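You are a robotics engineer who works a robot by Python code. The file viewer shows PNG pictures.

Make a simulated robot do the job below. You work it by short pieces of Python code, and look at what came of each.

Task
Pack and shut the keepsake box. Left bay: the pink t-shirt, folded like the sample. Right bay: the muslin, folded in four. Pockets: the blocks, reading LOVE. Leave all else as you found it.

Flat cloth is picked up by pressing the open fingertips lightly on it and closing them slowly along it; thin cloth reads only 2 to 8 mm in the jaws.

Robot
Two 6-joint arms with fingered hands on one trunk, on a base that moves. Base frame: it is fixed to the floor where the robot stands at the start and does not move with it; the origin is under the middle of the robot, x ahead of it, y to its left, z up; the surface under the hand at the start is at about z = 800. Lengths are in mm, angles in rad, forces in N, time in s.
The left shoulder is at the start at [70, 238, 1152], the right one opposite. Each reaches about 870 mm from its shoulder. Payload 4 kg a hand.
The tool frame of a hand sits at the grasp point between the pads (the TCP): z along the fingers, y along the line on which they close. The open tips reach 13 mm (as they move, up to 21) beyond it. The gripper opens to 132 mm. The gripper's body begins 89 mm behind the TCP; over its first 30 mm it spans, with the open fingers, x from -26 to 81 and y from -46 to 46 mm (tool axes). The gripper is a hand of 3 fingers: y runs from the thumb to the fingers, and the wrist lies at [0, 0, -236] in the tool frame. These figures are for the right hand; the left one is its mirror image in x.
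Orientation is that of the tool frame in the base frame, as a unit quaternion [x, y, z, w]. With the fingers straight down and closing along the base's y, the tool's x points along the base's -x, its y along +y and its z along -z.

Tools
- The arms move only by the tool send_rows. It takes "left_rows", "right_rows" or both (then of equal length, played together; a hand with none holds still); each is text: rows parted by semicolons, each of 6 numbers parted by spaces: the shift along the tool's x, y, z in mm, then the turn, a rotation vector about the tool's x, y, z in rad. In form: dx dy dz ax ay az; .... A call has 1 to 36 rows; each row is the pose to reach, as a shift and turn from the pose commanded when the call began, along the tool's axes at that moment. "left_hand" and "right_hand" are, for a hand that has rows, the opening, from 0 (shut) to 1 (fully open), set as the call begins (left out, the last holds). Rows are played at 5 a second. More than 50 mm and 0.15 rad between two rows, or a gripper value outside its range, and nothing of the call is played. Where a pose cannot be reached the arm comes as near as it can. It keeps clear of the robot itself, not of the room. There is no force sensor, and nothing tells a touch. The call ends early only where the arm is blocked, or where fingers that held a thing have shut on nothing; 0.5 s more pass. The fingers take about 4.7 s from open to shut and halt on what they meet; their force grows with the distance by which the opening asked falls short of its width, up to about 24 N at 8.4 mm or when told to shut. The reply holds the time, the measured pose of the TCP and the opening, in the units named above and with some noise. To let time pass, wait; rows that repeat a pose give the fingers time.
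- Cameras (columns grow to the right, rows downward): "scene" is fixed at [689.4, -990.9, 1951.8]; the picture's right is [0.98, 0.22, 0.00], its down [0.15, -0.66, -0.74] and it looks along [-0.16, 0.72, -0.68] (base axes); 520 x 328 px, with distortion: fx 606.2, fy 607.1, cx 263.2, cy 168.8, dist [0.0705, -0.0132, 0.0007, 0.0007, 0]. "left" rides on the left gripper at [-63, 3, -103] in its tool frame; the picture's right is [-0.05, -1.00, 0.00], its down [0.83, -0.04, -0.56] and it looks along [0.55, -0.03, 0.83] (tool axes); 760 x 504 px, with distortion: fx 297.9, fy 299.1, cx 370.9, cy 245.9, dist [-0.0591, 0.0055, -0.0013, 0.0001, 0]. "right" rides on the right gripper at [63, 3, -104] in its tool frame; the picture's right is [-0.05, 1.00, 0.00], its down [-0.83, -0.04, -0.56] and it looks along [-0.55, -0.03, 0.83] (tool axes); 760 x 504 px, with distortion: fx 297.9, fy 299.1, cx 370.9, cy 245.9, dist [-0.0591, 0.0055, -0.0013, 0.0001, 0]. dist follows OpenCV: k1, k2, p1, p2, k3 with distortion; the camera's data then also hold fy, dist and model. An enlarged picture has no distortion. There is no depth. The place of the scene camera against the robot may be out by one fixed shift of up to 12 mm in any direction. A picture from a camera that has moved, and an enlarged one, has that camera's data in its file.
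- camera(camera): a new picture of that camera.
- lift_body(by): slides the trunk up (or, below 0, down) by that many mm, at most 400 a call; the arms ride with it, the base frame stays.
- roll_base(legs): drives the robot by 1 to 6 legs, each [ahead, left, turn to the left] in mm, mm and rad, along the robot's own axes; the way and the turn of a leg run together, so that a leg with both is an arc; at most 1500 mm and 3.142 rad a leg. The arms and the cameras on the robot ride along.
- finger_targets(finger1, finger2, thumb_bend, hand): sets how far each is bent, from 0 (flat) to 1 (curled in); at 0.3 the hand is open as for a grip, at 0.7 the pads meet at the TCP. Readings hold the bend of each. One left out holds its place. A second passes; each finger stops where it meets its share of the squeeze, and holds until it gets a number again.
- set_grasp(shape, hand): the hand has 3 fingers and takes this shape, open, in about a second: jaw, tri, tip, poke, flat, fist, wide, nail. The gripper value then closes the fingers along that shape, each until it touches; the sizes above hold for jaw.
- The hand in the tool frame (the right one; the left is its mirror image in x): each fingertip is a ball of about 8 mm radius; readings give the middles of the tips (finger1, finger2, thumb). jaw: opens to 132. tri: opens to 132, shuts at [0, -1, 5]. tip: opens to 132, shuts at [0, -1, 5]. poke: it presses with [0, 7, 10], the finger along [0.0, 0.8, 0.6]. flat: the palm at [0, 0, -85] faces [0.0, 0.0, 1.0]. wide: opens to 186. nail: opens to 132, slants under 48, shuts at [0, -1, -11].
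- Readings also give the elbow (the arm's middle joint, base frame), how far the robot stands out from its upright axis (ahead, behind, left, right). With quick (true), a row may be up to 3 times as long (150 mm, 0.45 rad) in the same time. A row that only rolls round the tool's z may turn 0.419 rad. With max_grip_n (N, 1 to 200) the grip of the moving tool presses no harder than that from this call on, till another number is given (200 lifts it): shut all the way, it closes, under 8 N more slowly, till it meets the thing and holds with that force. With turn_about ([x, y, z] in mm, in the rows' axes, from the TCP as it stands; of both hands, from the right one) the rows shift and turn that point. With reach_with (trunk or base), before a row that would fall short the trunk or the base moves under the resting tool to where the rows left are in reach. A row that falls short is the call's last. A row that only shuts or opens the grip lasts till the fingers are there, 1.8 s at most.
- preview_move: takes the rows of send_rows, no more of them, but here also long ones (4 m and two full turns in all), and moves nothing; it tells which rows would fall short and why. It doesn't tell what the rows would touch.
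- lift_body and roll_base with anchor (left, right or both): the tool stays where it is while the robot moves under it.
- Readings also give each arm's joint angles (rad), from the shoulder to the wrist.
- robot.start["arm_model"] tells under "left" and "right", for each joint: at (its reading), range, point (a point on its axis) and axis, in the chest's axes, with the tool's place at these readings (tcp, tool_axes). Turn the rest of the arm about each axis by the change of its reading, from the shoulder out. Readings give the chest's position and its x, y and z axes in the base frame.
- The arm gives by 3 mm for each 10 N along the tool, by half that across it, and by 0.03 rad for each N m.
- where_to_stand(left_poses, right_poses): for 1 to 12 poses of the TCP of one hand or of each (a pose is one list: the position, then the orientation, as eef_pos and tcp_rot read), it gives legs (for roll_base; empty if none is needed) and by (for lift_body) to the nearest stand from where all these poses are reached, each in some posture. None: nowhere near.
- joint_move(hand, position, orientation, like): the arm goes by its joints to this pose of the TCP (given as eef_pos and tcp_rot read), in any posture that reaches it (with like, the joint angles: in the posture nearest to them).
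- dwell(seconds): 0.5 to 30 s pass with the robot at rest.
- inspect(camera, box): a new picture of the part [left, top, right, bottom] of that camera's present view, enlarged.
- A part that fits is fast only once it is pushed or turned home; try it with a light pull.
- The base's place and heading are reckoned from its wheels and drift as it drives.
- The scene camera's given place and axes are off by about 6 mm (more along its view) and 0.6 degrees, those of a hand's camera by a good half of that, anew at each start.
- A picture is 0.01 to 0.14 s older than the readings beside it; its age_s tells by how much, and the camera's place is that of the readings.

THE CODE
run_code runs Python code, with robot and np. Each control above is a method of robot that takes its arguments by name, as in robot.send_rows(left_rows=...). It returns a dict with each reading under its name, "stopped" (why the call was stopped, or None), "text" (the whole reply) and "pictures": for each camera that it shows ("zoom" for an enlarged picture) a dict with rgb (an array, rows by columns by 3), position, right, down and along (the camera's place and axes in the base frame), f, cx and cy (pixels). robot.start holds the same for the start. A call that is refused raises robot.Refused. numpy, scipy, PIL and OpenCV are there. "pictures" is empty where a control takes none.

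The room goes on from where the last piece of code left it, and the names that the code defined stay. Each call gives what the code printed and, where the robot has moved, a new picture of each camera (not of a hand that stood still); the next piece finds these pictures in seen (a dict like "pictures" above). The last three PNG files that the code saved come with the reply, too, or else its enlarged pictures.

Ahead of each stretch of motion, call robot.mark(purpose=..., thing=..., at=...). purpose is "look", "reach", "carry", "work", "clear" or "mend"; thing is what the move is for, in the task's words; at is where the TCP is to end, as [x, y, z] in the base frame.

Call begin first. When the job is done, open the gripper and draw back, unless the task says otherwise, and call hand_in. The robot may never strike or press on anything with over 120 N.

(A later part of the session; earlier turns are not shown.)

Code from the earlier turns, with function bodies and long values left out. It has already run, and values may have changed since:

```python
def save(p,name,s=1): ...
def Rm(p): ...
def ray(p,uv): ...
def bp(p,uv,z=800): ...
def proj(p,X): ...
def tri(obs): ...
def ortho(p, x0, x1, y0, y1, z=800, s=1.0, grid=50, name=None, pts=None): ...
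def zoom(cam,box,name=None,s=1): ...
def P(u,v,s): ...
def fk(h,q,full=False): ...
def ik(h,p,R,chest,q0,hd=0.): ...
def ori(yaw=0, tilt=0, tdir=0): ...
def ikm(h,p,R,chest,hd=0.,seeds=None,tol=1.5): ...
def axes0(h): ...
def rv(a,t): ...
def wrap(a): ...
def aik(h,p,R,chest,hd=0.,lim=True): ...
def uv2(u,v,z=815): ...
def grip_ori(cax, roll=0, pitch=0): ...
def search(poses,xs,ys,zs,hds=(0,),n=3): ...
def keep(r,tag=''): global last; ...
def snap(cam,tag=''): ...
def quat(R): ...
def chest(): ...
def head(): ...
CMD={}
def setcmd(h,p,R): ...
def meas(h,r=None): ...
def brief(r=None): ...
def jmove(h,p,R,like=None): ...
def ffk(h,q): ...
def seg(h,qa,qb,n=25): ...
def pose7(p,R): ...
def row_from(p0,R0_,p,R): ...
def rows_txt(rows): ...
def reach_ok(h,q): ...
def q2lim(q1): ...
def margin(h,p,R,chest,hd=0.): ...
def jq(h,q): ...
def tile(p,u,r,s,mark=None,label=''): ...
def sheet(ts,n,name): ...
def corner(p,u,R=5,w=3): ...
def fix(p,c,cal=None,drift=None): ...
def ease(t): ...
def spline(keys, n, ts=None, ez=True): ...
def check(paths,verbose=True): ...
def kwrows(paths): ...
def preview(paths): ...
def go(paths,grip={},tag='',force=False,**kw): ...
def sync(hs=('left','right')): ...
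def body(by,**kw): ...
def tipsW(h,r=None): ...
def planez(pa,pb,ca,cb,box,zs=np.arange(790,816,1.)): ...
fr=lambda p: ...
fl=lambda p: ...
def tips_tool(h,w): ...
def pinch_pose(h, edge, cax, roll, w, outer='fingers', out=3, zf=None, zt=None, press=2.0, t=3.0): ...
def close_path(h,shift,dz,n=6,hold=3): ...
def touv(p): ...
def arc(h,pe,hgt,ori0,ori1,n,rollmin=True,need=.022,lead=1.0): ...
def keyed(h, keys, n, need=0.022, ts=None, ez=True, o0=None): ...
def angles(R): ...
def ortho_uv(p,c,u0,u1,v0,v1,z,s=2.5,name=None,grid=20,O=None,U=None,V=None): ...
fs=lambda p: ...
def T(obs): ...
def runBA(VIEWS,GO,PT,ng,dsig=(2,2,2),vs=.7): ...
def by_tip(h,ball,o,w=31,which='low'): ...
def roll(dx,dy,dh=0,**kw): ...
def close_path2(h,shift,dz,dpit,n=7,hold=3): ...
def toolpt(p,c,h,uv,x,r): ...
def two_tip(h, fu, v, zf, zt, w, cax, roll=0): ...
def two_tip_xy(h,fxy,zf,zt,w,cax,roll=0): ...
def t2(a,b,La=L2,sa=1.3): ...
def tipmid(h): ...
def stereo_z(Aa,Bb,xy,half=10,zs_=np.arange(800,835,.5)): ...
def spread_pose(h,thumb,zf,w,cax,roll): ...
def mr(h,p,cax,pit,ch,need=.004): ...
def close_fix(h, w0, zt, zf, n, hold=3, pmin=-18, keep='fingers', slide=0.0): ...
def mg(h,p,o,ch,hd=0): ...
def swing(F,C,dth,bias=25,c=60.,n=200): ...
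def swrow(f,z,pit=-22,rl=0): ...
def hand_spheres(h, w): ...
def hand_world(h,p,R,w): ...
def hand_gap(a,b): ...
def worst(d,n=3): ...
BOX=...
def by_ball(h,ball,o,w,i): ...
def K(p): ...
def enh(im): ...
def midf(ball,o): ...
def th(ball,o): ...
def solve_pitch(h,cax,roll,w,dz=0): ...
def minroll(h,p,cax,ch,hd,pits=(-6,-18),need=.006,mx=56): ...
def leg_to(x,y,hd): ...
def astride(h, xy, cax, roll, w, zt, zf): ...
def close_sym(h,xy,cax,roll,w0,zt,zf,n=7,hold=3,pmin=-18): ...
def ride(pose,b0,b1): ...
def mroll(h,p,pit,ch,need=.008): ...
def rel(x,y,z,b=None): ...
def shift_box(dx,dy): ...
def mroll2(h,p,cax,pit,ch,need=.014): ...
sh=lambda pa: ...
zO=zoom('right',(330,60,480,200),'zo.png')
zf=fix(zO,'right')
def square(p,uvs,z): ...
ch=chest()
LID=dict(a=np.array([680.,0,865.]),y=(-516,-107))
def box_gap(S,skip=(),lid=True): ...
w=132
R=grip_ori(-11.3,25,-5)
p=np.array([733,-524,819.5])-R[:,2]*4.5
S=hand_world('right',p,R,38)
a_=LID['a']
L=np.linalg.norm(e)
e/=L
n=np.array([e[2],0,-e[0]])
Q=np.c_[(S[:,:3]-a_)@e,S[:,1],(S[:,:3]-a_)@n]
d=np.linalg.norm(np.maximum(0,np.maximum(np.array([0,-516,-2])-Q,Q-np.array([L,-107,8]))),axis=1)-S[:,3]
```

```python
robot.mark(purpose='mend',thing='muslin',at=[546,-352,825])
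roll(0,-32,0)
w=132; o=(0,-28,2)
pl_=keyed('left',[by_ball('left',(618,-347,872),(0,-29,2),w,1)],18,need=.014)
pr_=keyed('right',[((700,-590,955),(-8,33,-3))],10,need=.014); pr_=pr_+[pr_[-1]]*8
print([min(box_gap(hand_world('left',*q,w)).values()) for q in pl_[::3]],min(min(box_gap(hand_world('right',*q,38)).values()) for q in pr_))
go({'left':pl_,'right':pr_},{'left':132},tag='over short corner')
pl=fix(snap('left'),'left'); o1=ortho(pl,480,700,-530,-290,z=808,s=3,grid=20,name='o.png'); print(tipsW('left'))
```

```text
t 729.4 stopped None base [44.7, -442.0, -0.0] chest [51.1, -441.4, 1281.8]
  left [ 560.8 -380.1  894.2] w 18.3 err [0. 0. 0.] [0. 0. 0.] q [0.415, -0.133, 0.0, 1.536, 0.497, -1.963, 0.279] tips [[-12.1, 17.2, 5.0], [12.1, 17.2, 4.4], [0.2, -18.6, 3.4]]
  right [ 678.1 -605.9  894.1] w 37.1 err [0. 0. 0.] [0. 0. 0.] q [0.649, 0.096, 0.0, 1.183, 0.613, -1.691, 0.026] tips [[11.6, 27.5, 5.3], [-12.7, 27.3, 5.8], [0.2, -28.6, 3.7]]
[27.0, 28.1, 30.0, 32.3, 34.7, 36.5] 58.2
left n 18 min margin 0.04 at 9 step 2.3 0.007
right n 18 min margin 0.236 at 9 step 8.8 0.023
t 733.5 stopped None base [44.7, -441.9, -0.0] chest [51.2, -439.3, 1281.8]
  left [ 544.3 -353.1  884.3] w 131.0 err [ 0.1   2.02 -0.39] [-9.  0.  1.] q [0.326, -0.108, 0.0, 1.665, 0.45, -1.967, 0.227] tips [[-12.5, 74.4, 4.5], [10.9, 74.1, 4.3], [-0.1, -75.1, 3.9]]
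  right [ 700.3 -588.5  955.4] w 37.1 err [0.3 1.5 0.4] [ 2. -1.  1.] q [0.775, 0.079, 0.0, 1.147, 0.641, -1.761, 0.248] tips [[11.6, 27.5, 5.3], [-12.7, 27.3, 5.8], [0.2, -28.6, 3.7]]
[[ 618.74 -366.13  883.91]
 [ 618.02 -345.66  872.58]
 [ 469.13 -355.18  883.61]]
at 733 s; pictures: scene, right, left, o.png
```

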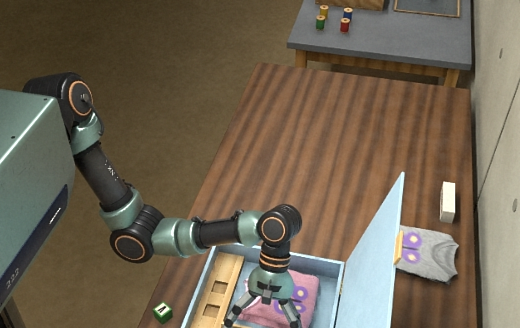

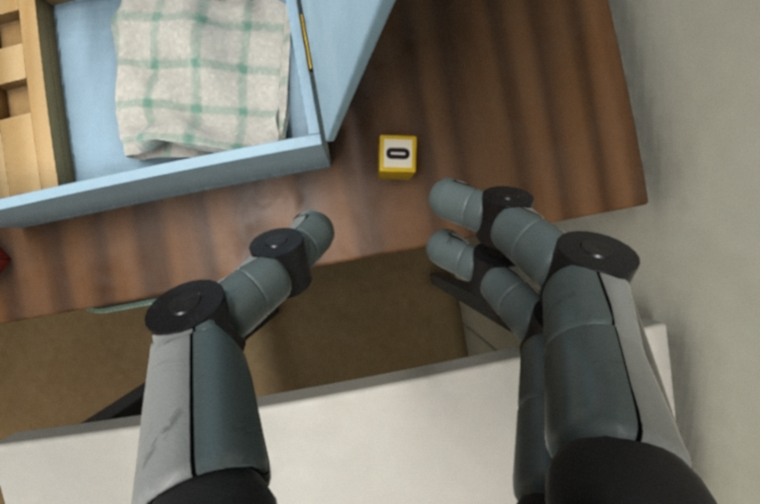

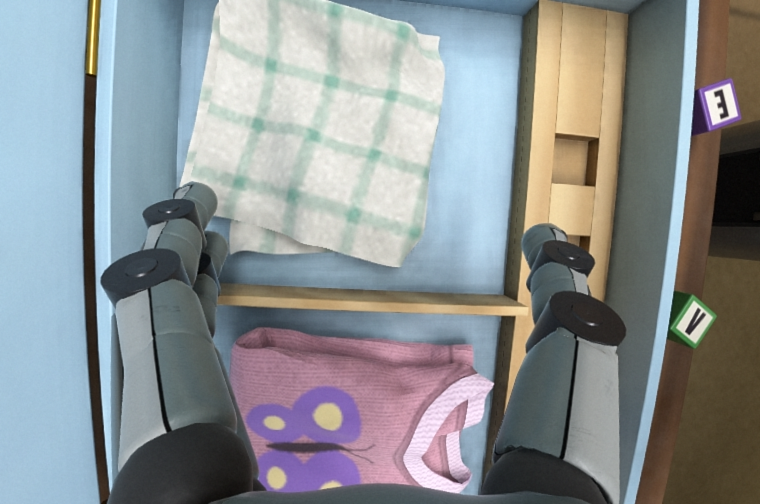

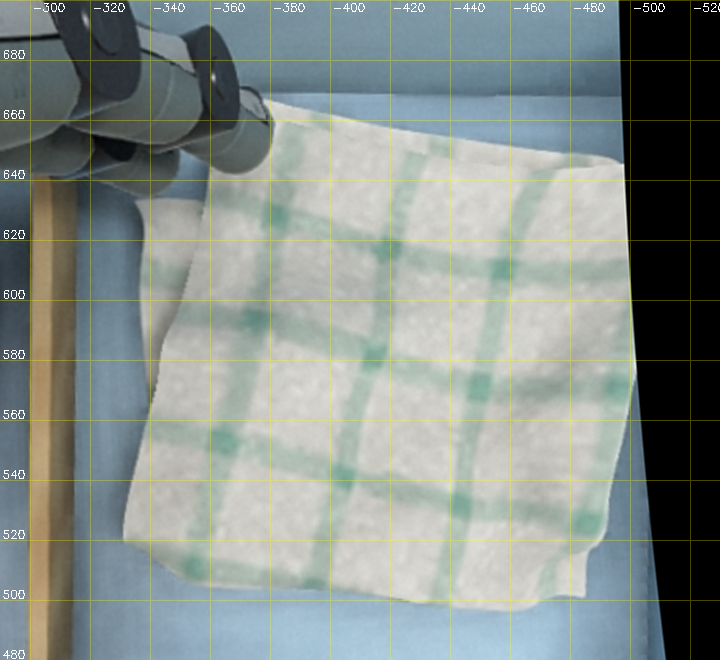

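```python
w=132
r0=mroll2('left',(550,-351,827),0,2,chest(),need=.012); print(r0)
o=(0,-r0,2)
KK=[by_ball('left',b_,o,w,1) for b_ in ((623,-346,835),(623,-346.5,818),(623,-346.5,813.3))]
pa=keyed('left',KK,8,need=.01,ts=[0,.45,.75,1])
print([min(box_gap(hand_world('left',*q,w),skip=('floor','table')).values()) for q in pa])
go({'left':pa},tag='on short corner'); print(tipsW('left'))
p,R=CMD['left']; pa=[(p+np.array([21,-5.5,0])*f,R) for f in (.08,.24,.45,.68,.88,1)]
go({'left':pa},tag='slide short corner'); print(tipsW('left'))
p,R=CMD['left']; pa=keyed('left',[(p+[-2,1,12],o),(p+[-12,2,65],(0,-r0-1,2))],6,need=.012)
go({'left':pa},tag='off short corner')
pl=fix(snap('left'),'left'); o1=ortho(pl,480,700,-530,-290,z=808,s=3,grid=20,name='o.png')
```

```text
23
left extra roll [0. 1. 1. 1. 1. 1. 1. 1.]
[30.8, 25.5, 19.1, 12.6, 8.8, 6.9, 5.9, 5.6]
left n 8 min margin 0.015 at 3 step 12.1 0.031
t 735.4 stopped None base [44.7, -441.9, -0.0] chest [50.5, -439.6, 1281.8]
  left [ 549.1 -354.4  826.7] w 131.0 err [-0.07  1.23  1.62] [ -7. -10.   1.] q [0.3, -0.152, 0.0, 1.538, 0.291, -1.831, 0.129] tips [[-12.5, 74.4, 4.5], [10.9, 74.1, 4.3], [-0.1, -75.1, 3.9]]
  right [ 699.9 -588.7  955.5] w 37.1 err [-0.1  1.3  0.5] [ 2. -1.  1.] q [0.775, 0.079, 0.0, 1.145, 0.641, -1.761, 0.246] tips [[11.6, 27.5, 5.3], [-12.7, 27.3, 5.8], [0.2, -28.6, 3.7]]
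[[ 623.51 -367.61  825.93]
 [ 622.97 -346.22  816.45]
 [ 473.94 -356.14  825.05]]
left n 6 min margin 0.02 at 0 step 5.0 0.0
t 737.0 stopped None base [44.7, -441.9, -0.0] chest [50.2, -439.6, 1281.8]
  left [ 569.8 -359.4  826.5] w 131.0 err [-0.37  1.73  1.42] [ -4. -13.   3.] q [0.367, -0.154, 0.0, 1.443, 0.29, -1.798, 0.129] tips [[-12.5, 74.4, 4.5], [10.9, 74.1, 4.3], [-0.1, -75.1, 3.9]]
  right [ 699.7 -588.6  955.7] w 37.1 err [-0.3  1.4  0.7] [ 2. -4.  1.] q [0.775, 0.079, 0.0, 1.145, 0.641, -1.761, 0.246] tips [[11.6, 27.5, 5.3], [-12.7, 27.3, 5.8], [0.2, -28.6, 3.7]]
[[ 644.24 -372.46  825.88]
 [ 643.67 -351.04  816.46]
 [ 494.64 -361.28  824.65]]
left n 6 min margin 0.012 at 3 step 14.6 0.012
t 738.6 stopped None base [44.7, -441.9, -0.0] chest [51.2, -439.5, 1281.8]
  left [ 557.8 -357.4  890.4] w 131.0 err [-0.37  1.73  0.32] [ 2. -4.  5.] q [0.382, -0.18, 0.0, 1.628, 0.276, -1.998, 0.197] tips [[-12.5, 74.4, 4.5], [10.9, 74.1, 4.3], [-0.1, -75.1, 3.9]]
  right [ 700.2 -588.6  955.5] w 37.1 err [0.2 1.4 0.5] [ 2. -1.  1.] q [0.775, 0.079, 0.0, 1.148, 0.641, -1.763, 0.248] tips [[11.6, 27.5, 5.3], [-12.7, 27.3, 5.8], [0.2, -28.6, 3.7]]
at 739 s; pictures: scene, left, o.png
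```

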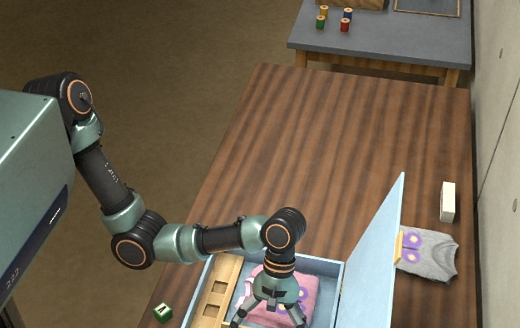

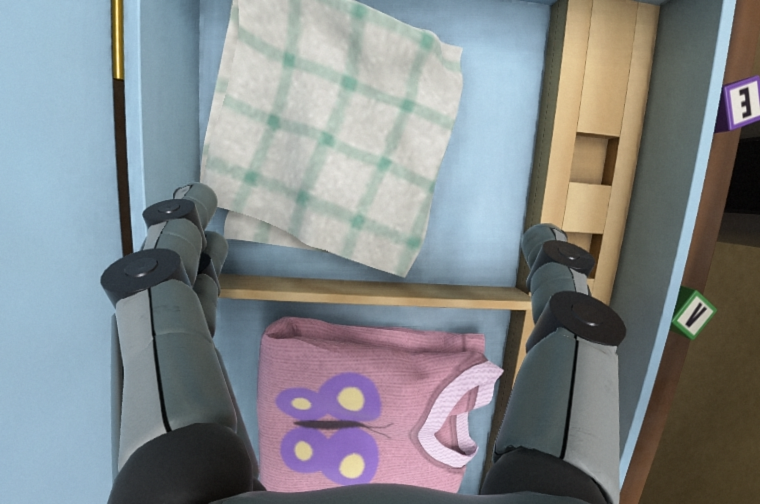

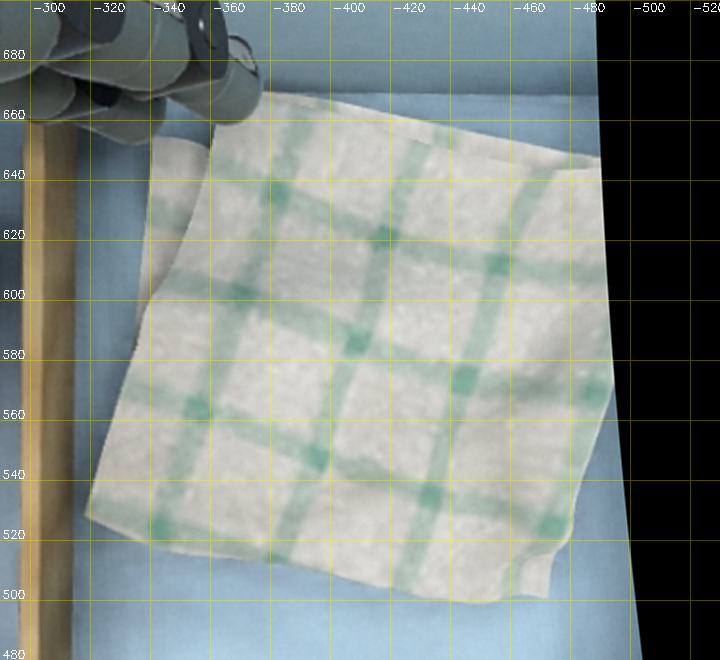

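```python
robot.mark(purpose='clear',thing='muslin',at=[400,-200,1040])
pa=keyed('left',[((520,-320,960),(0,-24,-3)),((400,-200,1040),(0,-5,-20))],11,need=.02)
print([min(box_gap(hand_world('left',*q,132)).values()) for q in pa])
go({'left':pa},{'left':60},tag='park left')
robot.mark(purpose='reach',thing='O block',at=[733,-526,823])
body(-68)
zO=zoom('right',(320,60,470,200),'zo.png')
```

```text
left extra roll [ 7. 11. 14. 14. 14. 14. 15. 15. 16.  8.  0.]
[41.0, 54.9, 72.9, 94.1, 108.0, 116.0, 124.9, 132.4, 137.7, 140.9, 142.7]
left n 11 min margin -0.266 at 10 step 32.6 0.196
Traceback (most recent call last):
  File "code291", line 4, in <module>
    go({'left':pa},{'left':60},tag='park left')
    ~~^^^^^^^^^^^^^^^^^^^^^^^^^^^^^^^^^^^^^^^^^
  File "code30", line 33, in go
    assert check(paths),'step too long'
           ~~~~~^^^^^^^
AssertionError: step too long
at 739 s; pictures: none, as the robot has not moved
```

```python
robot.mark(purpose='clear',thing='muslin',at=[500,-200,990])
pa=keyed('left',[((535,-310,950),(0,-20,0)),((500,-200,990),(0,-3,-5))],8,need=.02)
print([min(box_gap(hand_world('left',*q,132)).values()) for q in pa])
go({'left':pa},{'left':80},tag='park left')
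robot.mark(purpose='reach',thing='O block',at=[733,-526,823])
body(-68)
zO=zoom('right',(320,60,470,200),'zo.png')
```

```text
left extra roll [ 8. 14. 18. 20. 22. 23. 23. 23.]
[40.1, 52.8, 67.4, 81.5, 95.0, 106.1, 113.9, 115.8]
left n 8 min margin 0.025 at 3 step 31.8 0.131
t 740.7 stopped None base [44.7, -441.9, -0.0] chest [50.5, -438.1, 1281.8]
  left [ 499.6 -197.5  989.2] w 80.7 err [-0.4  2.5 -0.8] [-3.  0. -0.] q [0.276, 0.55, 0.0, 2.037, 1.133, -1.965, 0.51] tips [[-11.7, 47.8, 5.6], [11.9, 48.4, 4.2], [-0.4, -49.0, 5.1]]
  right [ 700.  -587.7  955.8] w 37.1 err [0.  2.3 0.8] [-0. -4.  0.] q [0.775, 0.079, 0.0, 1.145, 0.641, -1.761, 0.246] tips [[11.6, 27.5, 5.3], [-12.7, 27.3, 5.8], [0.2, -28.6, 3.7]]
t 742.1 stopped None base [44.7, -441.9, -0.0] chest [50.7, -438.6, 1213.7]
  left [ 499.7 -197.4  922.3] w 80.7 err [0. 0. 0.] [0. 0. 0.] q [0.279, 0.553, 0.0, 2.037, 1.136, -1.967, 0.511] tips [[-11.7, 47.8, 5.6], [11.9, 48.4, 4.2], [-0.4, -49.0, 5.1]]
  right [ 699.5 -587.8  888.8] w 37.1 err [0. 0. 0.] [0. 0. 0.] q [0.775, 0.079, 0.0, 1.152, 0.641, -1.766, 0.25] tips [[11.6, 27.5, 5.3], [-12.7, 27.3, 5.8], [0.2, -28.6, 3.7]]
at 742 s; pictures: scene, right, left, zo.png
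```

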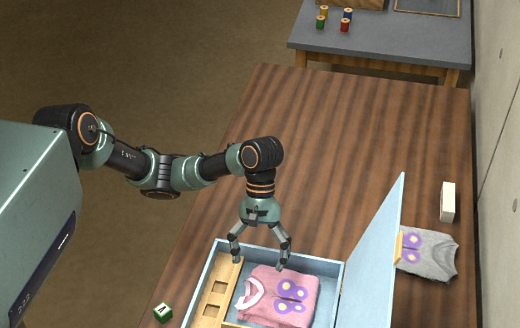

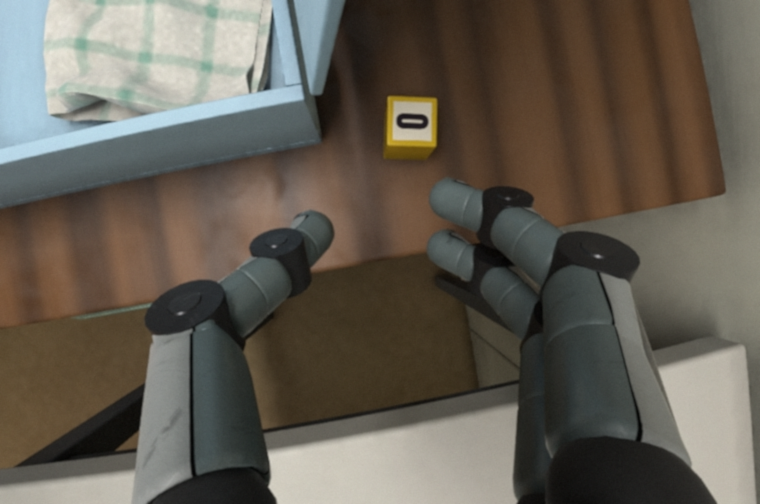

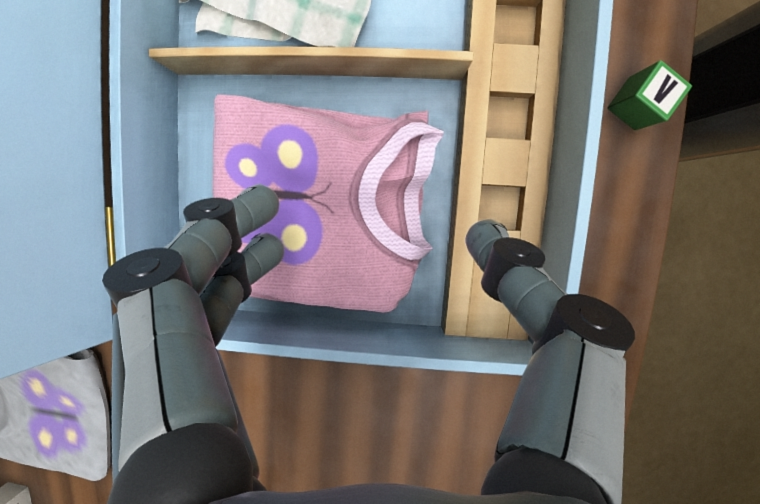

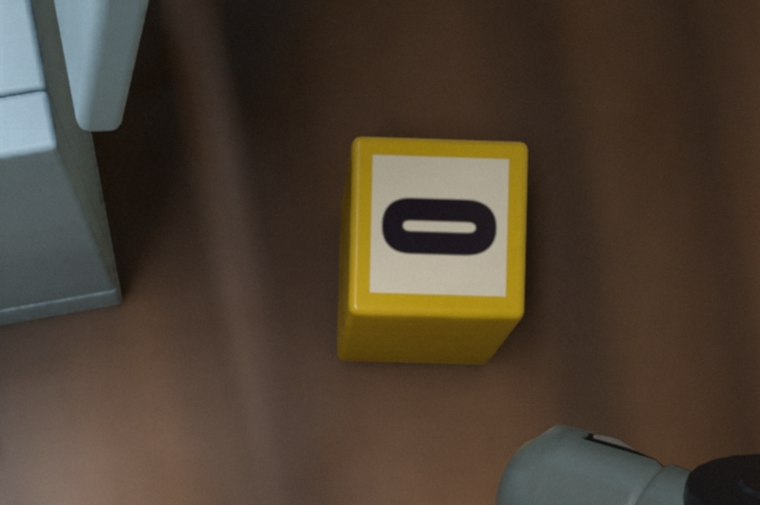

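```python
zf=fix(zO,'right')
for z in (828,830,831.3): print(z,square(zf,[(373,154),(509,159),(506,296),(369,292)],z),square(zf,[(352,136),(528,141),(524,318),(348,313)],z))
print('feet',bp(zf,(337,361),801.3),bp(zf,(486,365),801.3),'rim corner',bp(zf,(56,148),864.5),'foot corner',bp(zf,(122,301),801.3),'lid',bp(zf,(80,130),866),bp(zf,(120,130),866))
cO,yO,_=square(zf,[(373,154),(509,159),(506,296),(369,292)],831)
for r_,pt in ((30,0),(34,0),(34,2),(38,0)):
    R=grip_ori(yO,r_,pt); p=np.array([*cO,819.5])-R[:,2]*4.5
    g=box_gap(hand_world('right',p,R,40)); print(r_,pt,margin('right',p,R,chest(),head())[0],g['back'],g['lid'],g['table'])
```

```text
828 (array([ 733.87, -522.49]), np.float64(-11.9), array([23.6, 23.6, 23.8, 23.7])) (array([ 733.61, -522.76]), np.float64(-11.7), array([30.5, 30.5, 30.6, 30.3]))
830 (array([ 733.4 , -523.22]), np.float64(-11.9), array([23.3, 23.3, 23.5, 23.4])) (array([ 733.14, -523.49]), np.float64(-11.7), array([30.2, 30.1, 30.2, 30. ]))
831.3 (array([ 733.09, -523.7 ]), np.float64(-11.9), array([23.2, 23.1, 23.4, 23.2])) (array([ 732.84, -523.96]), np.float64(-11.7), array([29.9, 29.9, 30. , 29.8]))
feet [ 715.25 -535.43  801.3 ] [ 744.34 -541.48  801.3 ] rim corner [ 675.41 -516.42  864.5 ] foot corner [ 675.62 -516.32  801.3 ] lid [ 679.21 -515.36  866.  ] [ 684.51 -516.28  866.  ]
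30 0 0.102 7.1 5.2 3.4
34 0 0.104 8.4 7.6 2.7
34 2 0.078 9.1 10.4 1.7
38 0 0.103 9.5 12.6 2.0
at 742 s; pictures: none, as the robot has not moved
```

```python
o=(yO,35,0); R=grip_ori(*o); p=np.array([*cO,821.])-R[:,2]*4.8+R[:,1]*.5
pa=keyed('right',[(p-R[:,2]*42,o),(p,o)],9,need=.02)
print([min(box_gap(hand_world('right',*q,40)).values()) for q in pa])
go({'right':pa},tag='on O'); print(tipsW('right'))
b=zoom('right',(280,130,480,310),'b.png')
```

```text
[53.3, 46.3, 38.1, 29.2, 22.0, 17.9, 12.7, 10.1, 4.2]
right n 9 min margin 0.105 at 8 step 13.6 0.025
t 745.1 stopped None base [44.7, -441.9, -0.0] chest [50.9, -438.4, 1213.8]
  left [ 499.7 -197.2  921.2] w 80.7 err [ 0.   0.2 -1.1] [0. 0. 0.] q [0.278, 0.552, 0.0, 2.035, 1.134, -1.967, 0.51] tips [[-11.7, 47.8, 5.6], [11.9, 48.4, 4.2], [-0.4, -49.0, 5.1]]
  right [ 733.7 -527.5  824.3] w 37.1 err [ 0.62 -1.11 -0.63] [-5.  1. -1.] q [0.899, -0.03, 0.0, 0.714, 0.571, -1.471, 0.213] tips [[11.6, 27.5, 5.3], [-12.7, 27.3, 5.8], [0.2, -28.6, 3.7]]
[[ 763.21 -520.93  826.55]
 [ 758.92 -540.15  812.29]
 [ 706.19 -519.34  821.38]]
at 745 s; pictures: scene, right, b.png
```

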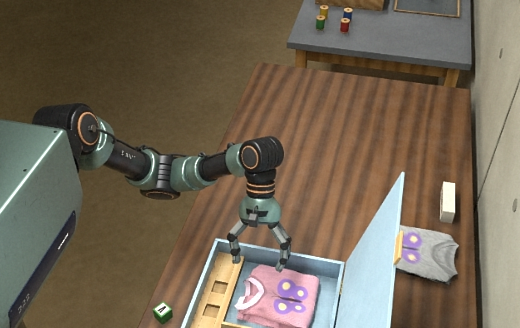

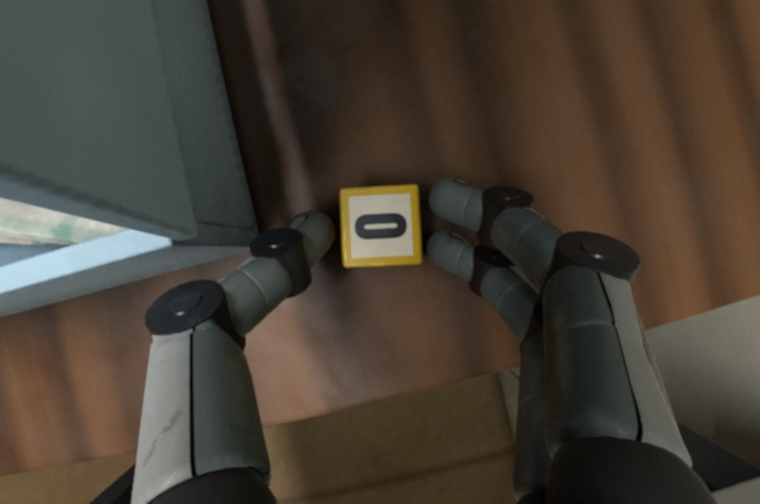

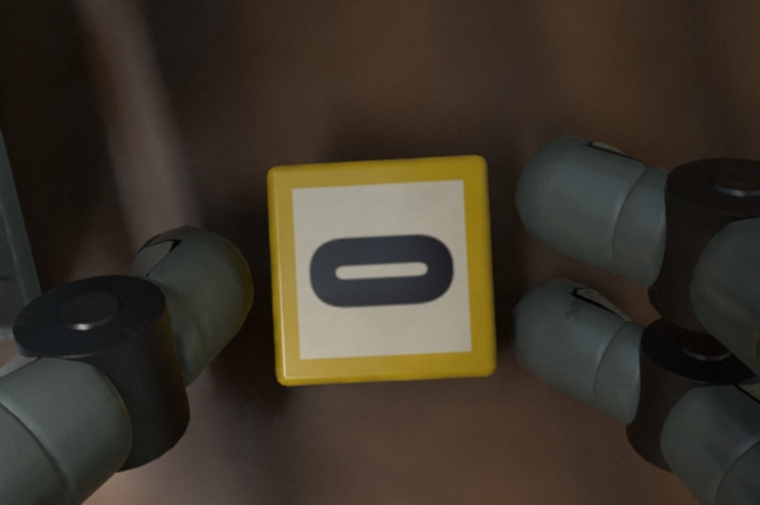

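```python
go({'right':[CMD['right']]*3},{'right':0},tag='grip O',max_grip_n=12)
p,R=CMD['right']
robot.mark(purpose='carry',thing='O block',at=[302,-215,824])
pa=keyed('right',[(p+[0,-4,12],o),(p+[-12,-42,62],o),((600,-580,915),(yO,35,0)),((470,-565,915),(yO,35,0))],14,need=.02)
print([min(box_gap(hand_world('right',*q,30)).values()) for q in pa])
for bx,by,cz in ((0,5,1400),(-15,5,1400),(-15,15,1380),(0,15,1430)):
    ch=np.array([bx+3,by,cz],float)
    print(bx,by,cz,[margin('right',np.array(q,float),grip_ori(*oo),ch,0)[0] for q,oo in (((302,-215,824),(-12,35,0)),((302,-215,830),(-102,0,0)),((302,-215,915),(-102,0,0)),((408,-212,915),(-90,0,0)),((408,-212,835),(-90,0,0)),((332,-539,830),(-54,0,0)),((332,-539,915),(-54,0,0)),((304,-454,830),(20,0,0)),((308,-301,830),(-32,0,0)),((308,-301,915),(-32,0,0)),((408,-342,835),(90,0,0)),((408,-407,835),(-90,0,0)))])
go({'right':pa},tag='O out')
```

```text
right n 3 min margin 0.105 at 0 step 0.0 0.0
t 746.4 stopped None base [44.7, -441.9, -0.0] chest [50.9, -438.4, 1213.8]
  left [ 499.7 -197.3  921.2] w 80.7 err [ 0.   0.1 -1.1] [0. 0. 0.] q [0.278, 0.552, 0.0, 2.035, 1.134, -1.967, 0.51] tips [[-11.7, 47.8, 5.6], [11.9, 48.4, 4.2], [-0.4, -49.0, 5.1]]
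  right [ 733.2 -527.4  823.9] w 25.7 err [ 0.12 -1.01 -1.03] [-5.  1. -1.] q [0.895, -0.031, 0.0, 0.717, 0.571, -1.471, 0.215] tips [[12.3, 21.4, 5.4], [-12.0, 21.0, 4.5], [0.0, -21.3, 4.6]]
right extra roll [0. 0. 0. 0. 0. 0. 0. 1. 1. 2. 2. 2. 2. 2.]
[9.4, 14.7, 26.8, 36.6, 41.0, 44.4, 52.7, 65.2, 64.7, 63.0, 60.8, 58.3, 56.1, 54.4]
0 5 1400 [0.427, 0.081, 0.045, 0.077, 0.096, 0.318, 0.393, 0.407, 0.444, 0.236, 0.379, 0.351]
-15 5 1400 [0.418, 0.085, 0.053, 0.083, 0.099, 0.306, 0.381, 0.396, 0.431, 0.214, 0.363, 0.336]
-15 15 1380 [0.436, 0.124, 0.066, 0.059, 0.127, 0.316, 0.386, 0.409, 0.402, 0.194, 0.379, 0.35]
0 15 1430 [0.389, 0.129, 0.115, 0.121, 0.13, 0.274, 0.361, 0.369, 0.436, 0.333, 0.344, 0.314]
right n 14 min margin 0.023 at 13 step 37.8 0.009
t 750.2 stopped None base [44.7, -441.9, -0.0] chest [49.7, -438.6, 1213.8]
  left [ 499.6 -197.5  921.3] w 80.7 err [-0.1 -0.1 -1. ] [0. 0. 0.] q [0.279, 0.548, 0.0, 2.032, 1.131, -1.969, 0.506] tips [[-11.7, 47.8, 5.6], [11.9, 48.4, 4.2], [-0.4, -49.0, 5.1]]
  right [ 470.4 -565.4  913.9] w 25.7 err [ 0.4 -0.4 -1.1] [-4.  5.  2.] q [0.15, 0.173, 0.0, 2.199, 0.904, -1.993, 0.735] tips [[12.3, 21.4, 5.4], [-12.0, 21.0, 4.5], [0.0, -21.3, 4.6]]
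at 750 s; pictures: scene, right
```

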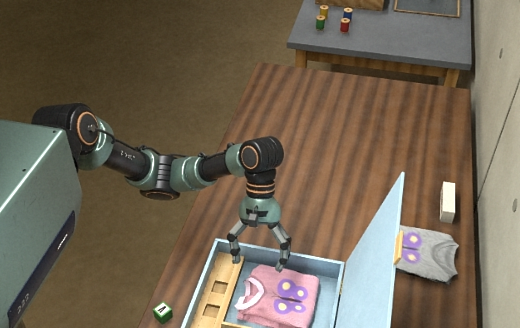

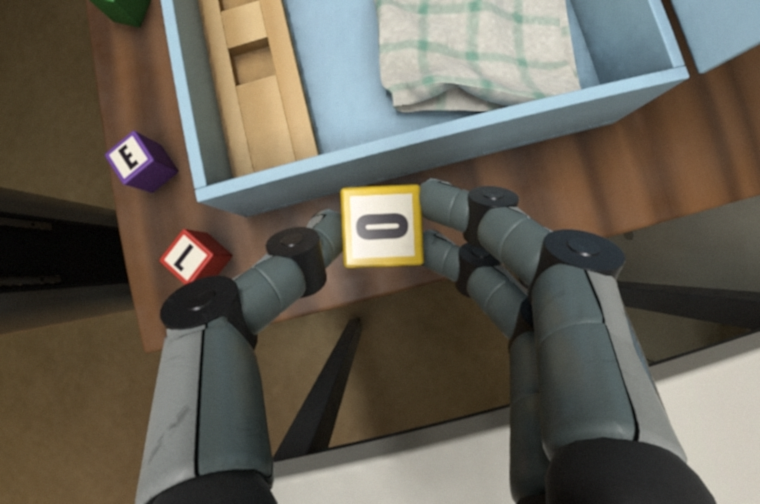

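```python
print(BOX, LID)
ps=snap('scene'); pr=snap('right')
save(ps['rgb'],'s.png') if False else None
from PIL import Image
Image.fromarray(ps['rgb']).resize((1560,984),Image.LANCZOS).save('s.png')
Image.fromarray(pr['rgb']).resize((1520,1008),Image.LANCZOS).save('r.png')
print(CMD)
```

```text
{'left': ((370.5, 676.5), (-115.5, -108.0), (801, 864.5)), 'right': ((370.5, 676.5), (-516.0, -508.0), (801, 864.5)), 'front': ((370.5, 378.5), (-516.0, -108.0), (801, 864.5)), 'back': ((668.5, 676.5), (-516.0, -108.0), (801, 864.5)), 'div': ((438.5, 669.5), (-315.0, -308.0), (801, 842)), 'rail': ((378.5, 440.5), (-516.0, -108.0), (801, 822)), 'floor': ((370.5, 676.5), (-516.0, -108.0), (795, 807)), 'table': ((262, 975), (-589, 763), (700, 801.3))} {'a': array([680.,   0., 865.]), 'y': (-516, -107)}
{'left': (array([ 499.7, -197.4,  922.3]), array([[ 0.04,  1.  ,  0.08],
       [ 0.9 , -0.  , -0.44],
       [-0.44,  0.09, -0.89]])), 'right': (array([ 470., -565.,  915.]), array([[ 0.16,  0.98,  0.12],
       [ 0.78, -0.21,  0.59],
       [ 0.6 ,  0.  , -0.8 ]]))}
at 750 s; pictures: s.png, r.png
```

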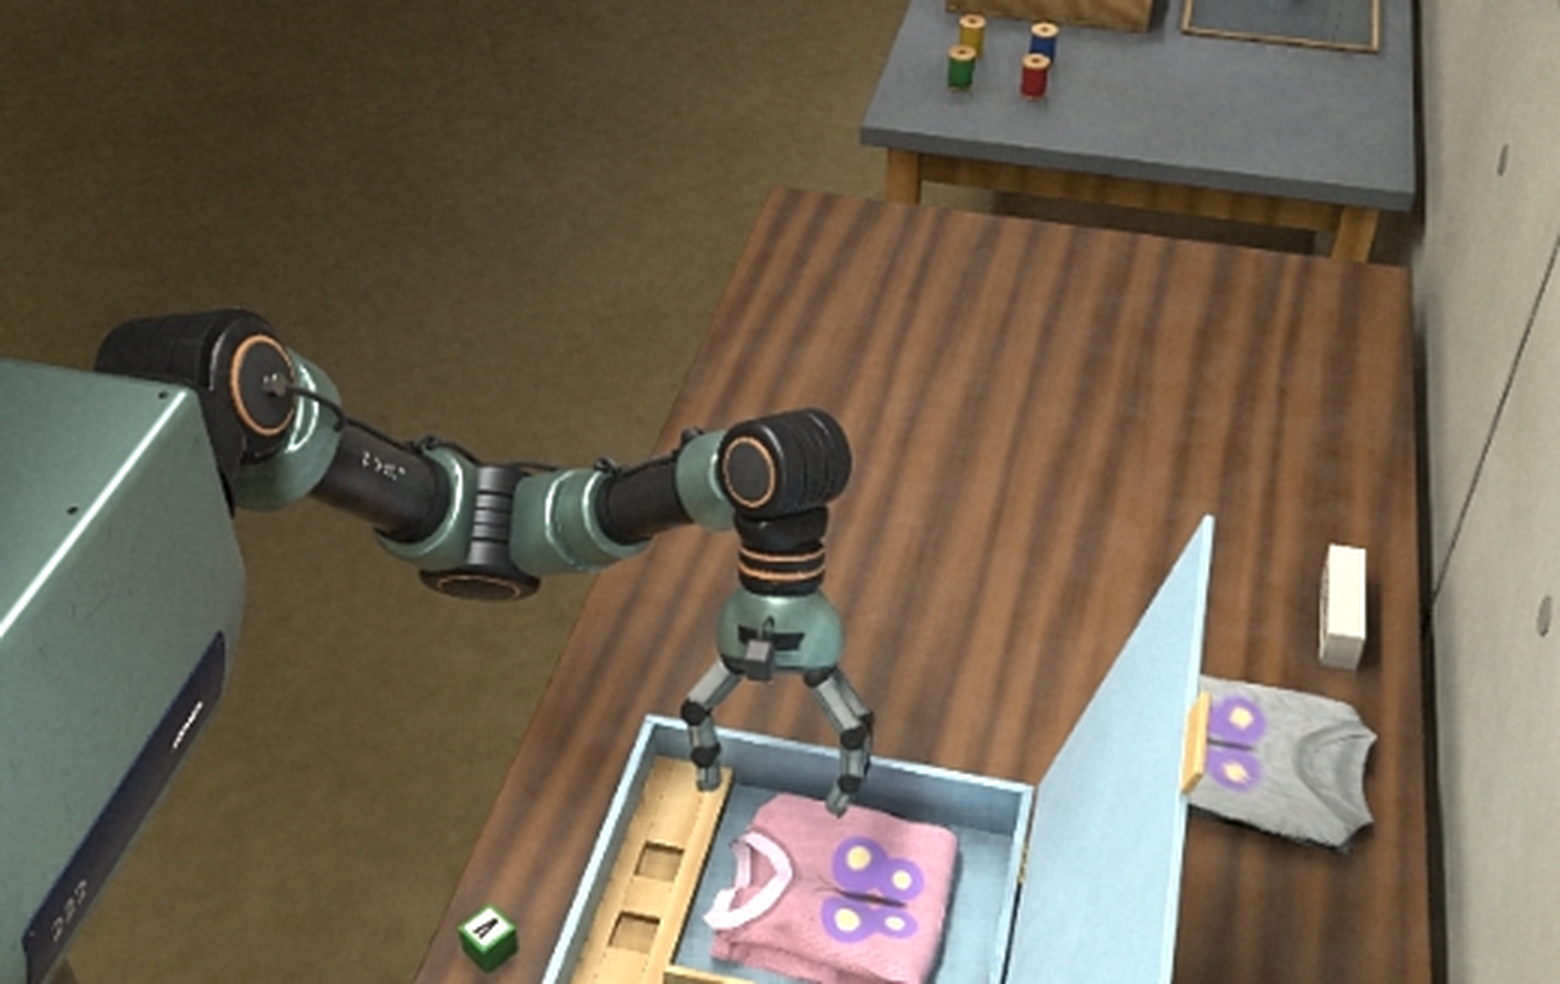

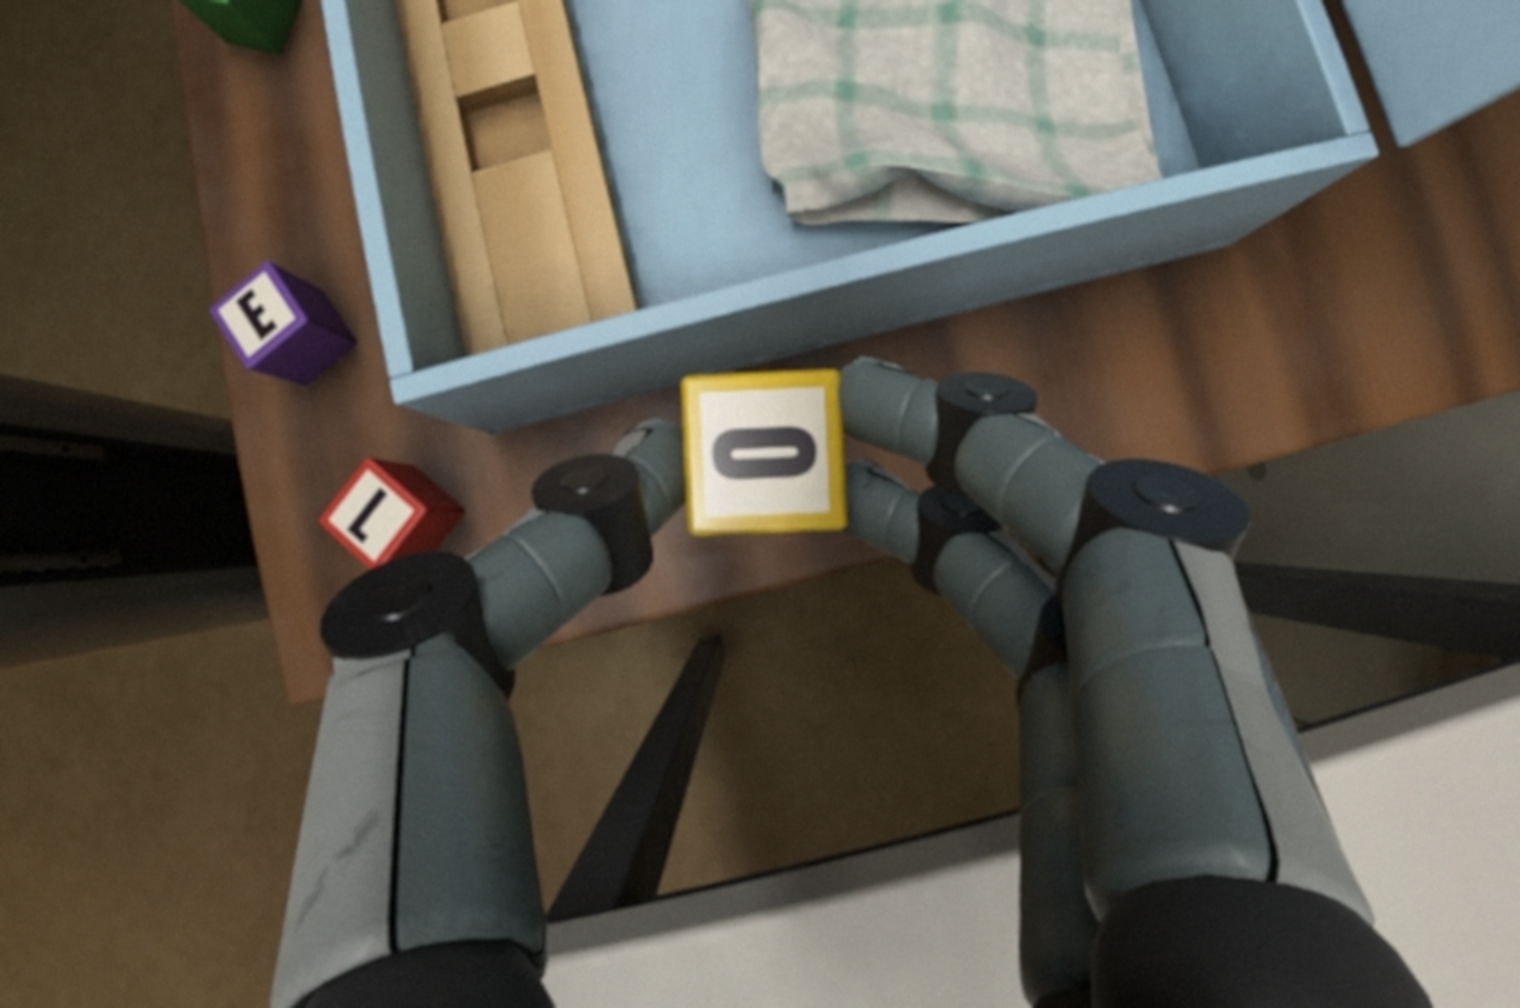

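```python
robot.mark(purpose="carry", thing="O block", at=[302,-215,824])
body(200)
brief()
print(leg_to(0,10,0))
```

```text
t 753.2 stopped None base [44.7, -441.9, -0.0] chest [50.5, -438.6, 1413.4]
  left [ 500.2 -197.9 1120.1] w 80.7 err [0. 0. 0.] [0. 0. 0.] q [0.279, 0.545, 0.0, 2.032, 1.127, -1.969, 0.506] tips [[-11.7, 47.8, 5.6], [11.9, 48.4, 4.2], [-0.4, -49.0, 5.1]]
  right [ 471.1 -565.3 1113.3] w 25.7 err [0. 0. 0.] [0. 0. 0.] q [0.15, 0.173, 0.0, 2.199, 0.904, -1.993, 0.735] tips [[12.3, 21.4, 5.4], [-12.0, 21.0, 4.5], [0.0, -21.3, 4.6]]
t 753.2 stopped None base [44.7, -441.9, -0.0] chest [50.5, -438.6, 1413.4]
  left [ 500.2 -197.9 1120.1] w 80.7 err [0. 0. 0.] [0. 0. 0.] q [0.279, 0.545, 0.0, 2.032, 1.127, -1.969, 0.506] tips [[-11.7, 47.8, 5.6], [11.9, 48.4, 4.2], [-0.4, -49.0, 5.1]]
  right [ 471.1 -565.3 1113.3] w 25.7 err [0. 0. 0.] [0. 0. 0.] q [0.15, 0.173, 0.0, 2.199, 0.904, -1.993, 0.735] tips [[12.3, 21.4, 5.4], [-12.0, 21.0, 4.5], [0.0, -21.3, 4.6]]
(-44.7, 451.9, 0.0)
at 753 s; pictures: scene, right, left
```

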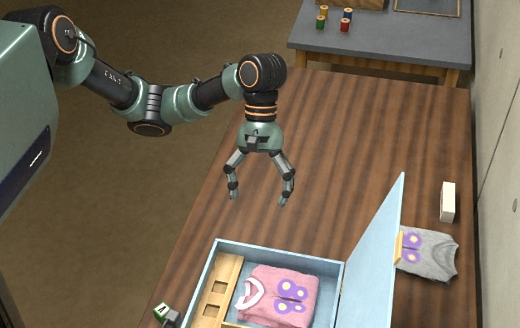

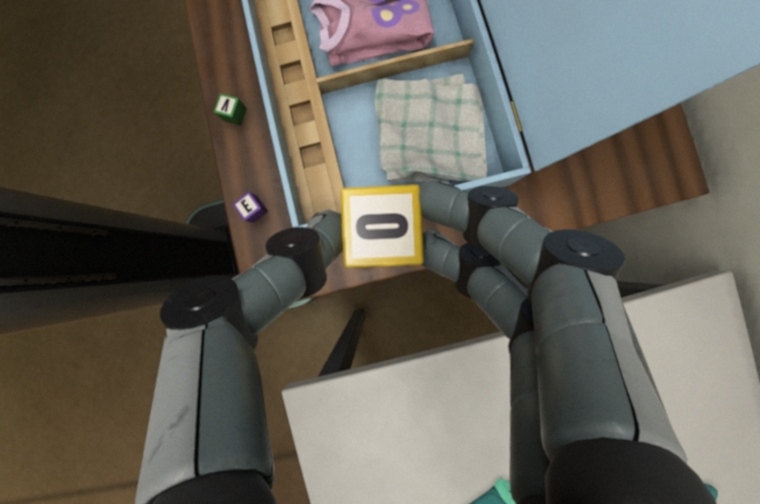

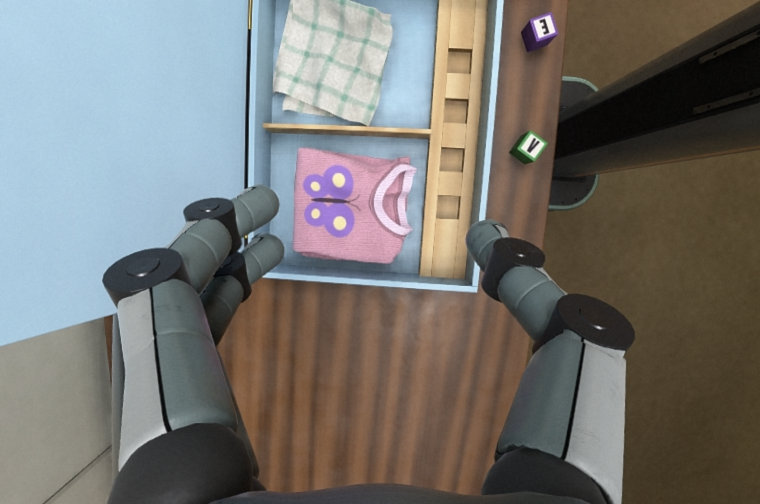

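```python
ovL=dict(seen['left']); ovR=dict(seen['right'])
roll(*leg_to(0,10,0))
```

```text
t 756.4 stopped None base [2.3, 20.4, -0.005] chest [5.7, 21.3, 1413.5]
  left [ 455.3  262.1 1121.1] w 80.7 err [0. 0. 0.] [0. 0. 0.] q [0.279, 0.55, 0.0, 2.033, 1.133, -1.969, 0.508] tips [[-11.7, 47.8, 5.6], [11.9, 48.4, 4.2], [-0.4, -49.0, 5.1]]
  right [ 426.  -106.2 1114.3] w 25.7 err [0. 0. 0.] [0. 0. 0.] q [0.15, 0.175, 0.0, 2.203, 0.908, -1.993, 0.738] tips [[12.3, 21.4, 5.4], [-12.0, 21.0, 4.5], [0.0, -21.3, 4.6]]
at 756 s; pictures: scene, right, left
```

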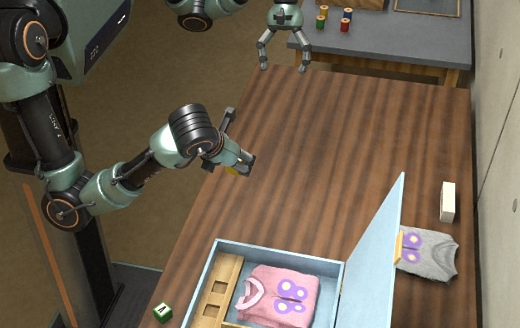

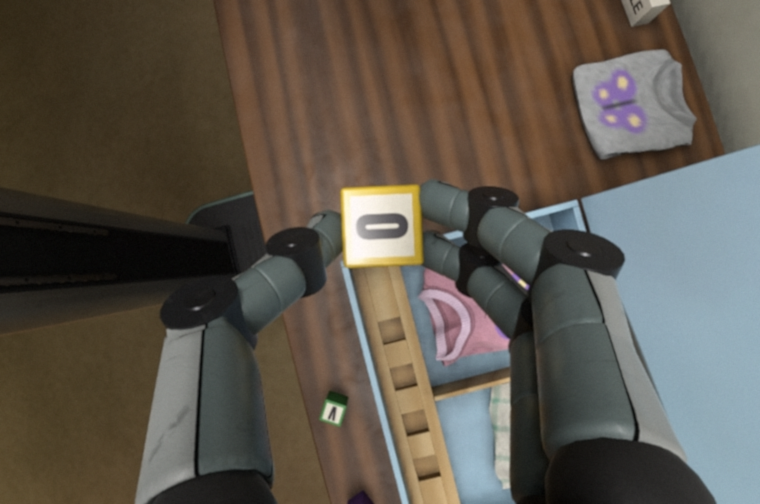

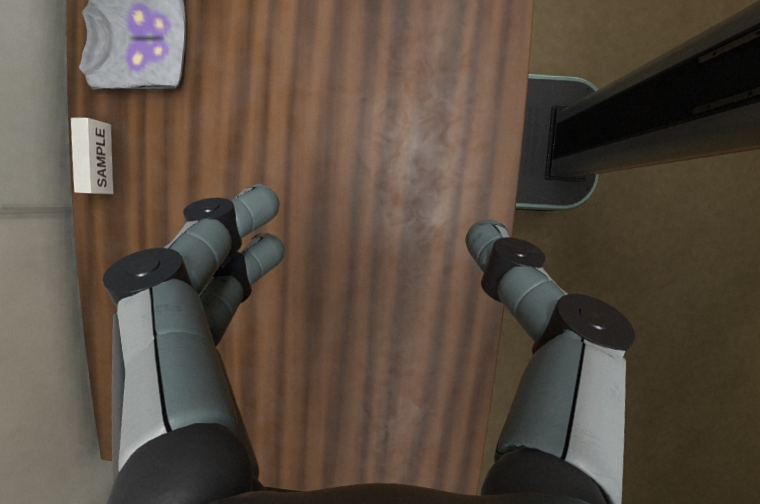

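```python
pr=snap('right'); prf=fix(pr,'right')
ortho(prf,250,520,-500,-60,z=822,s=2.5,grid=20,name='o.png')
print(pr['position'],prf['position'])
```

```text
[ 426.2 -118.  1235.7] [ 422.86 -115.46 1233.81]
at 756 s; pictures: o.png
```

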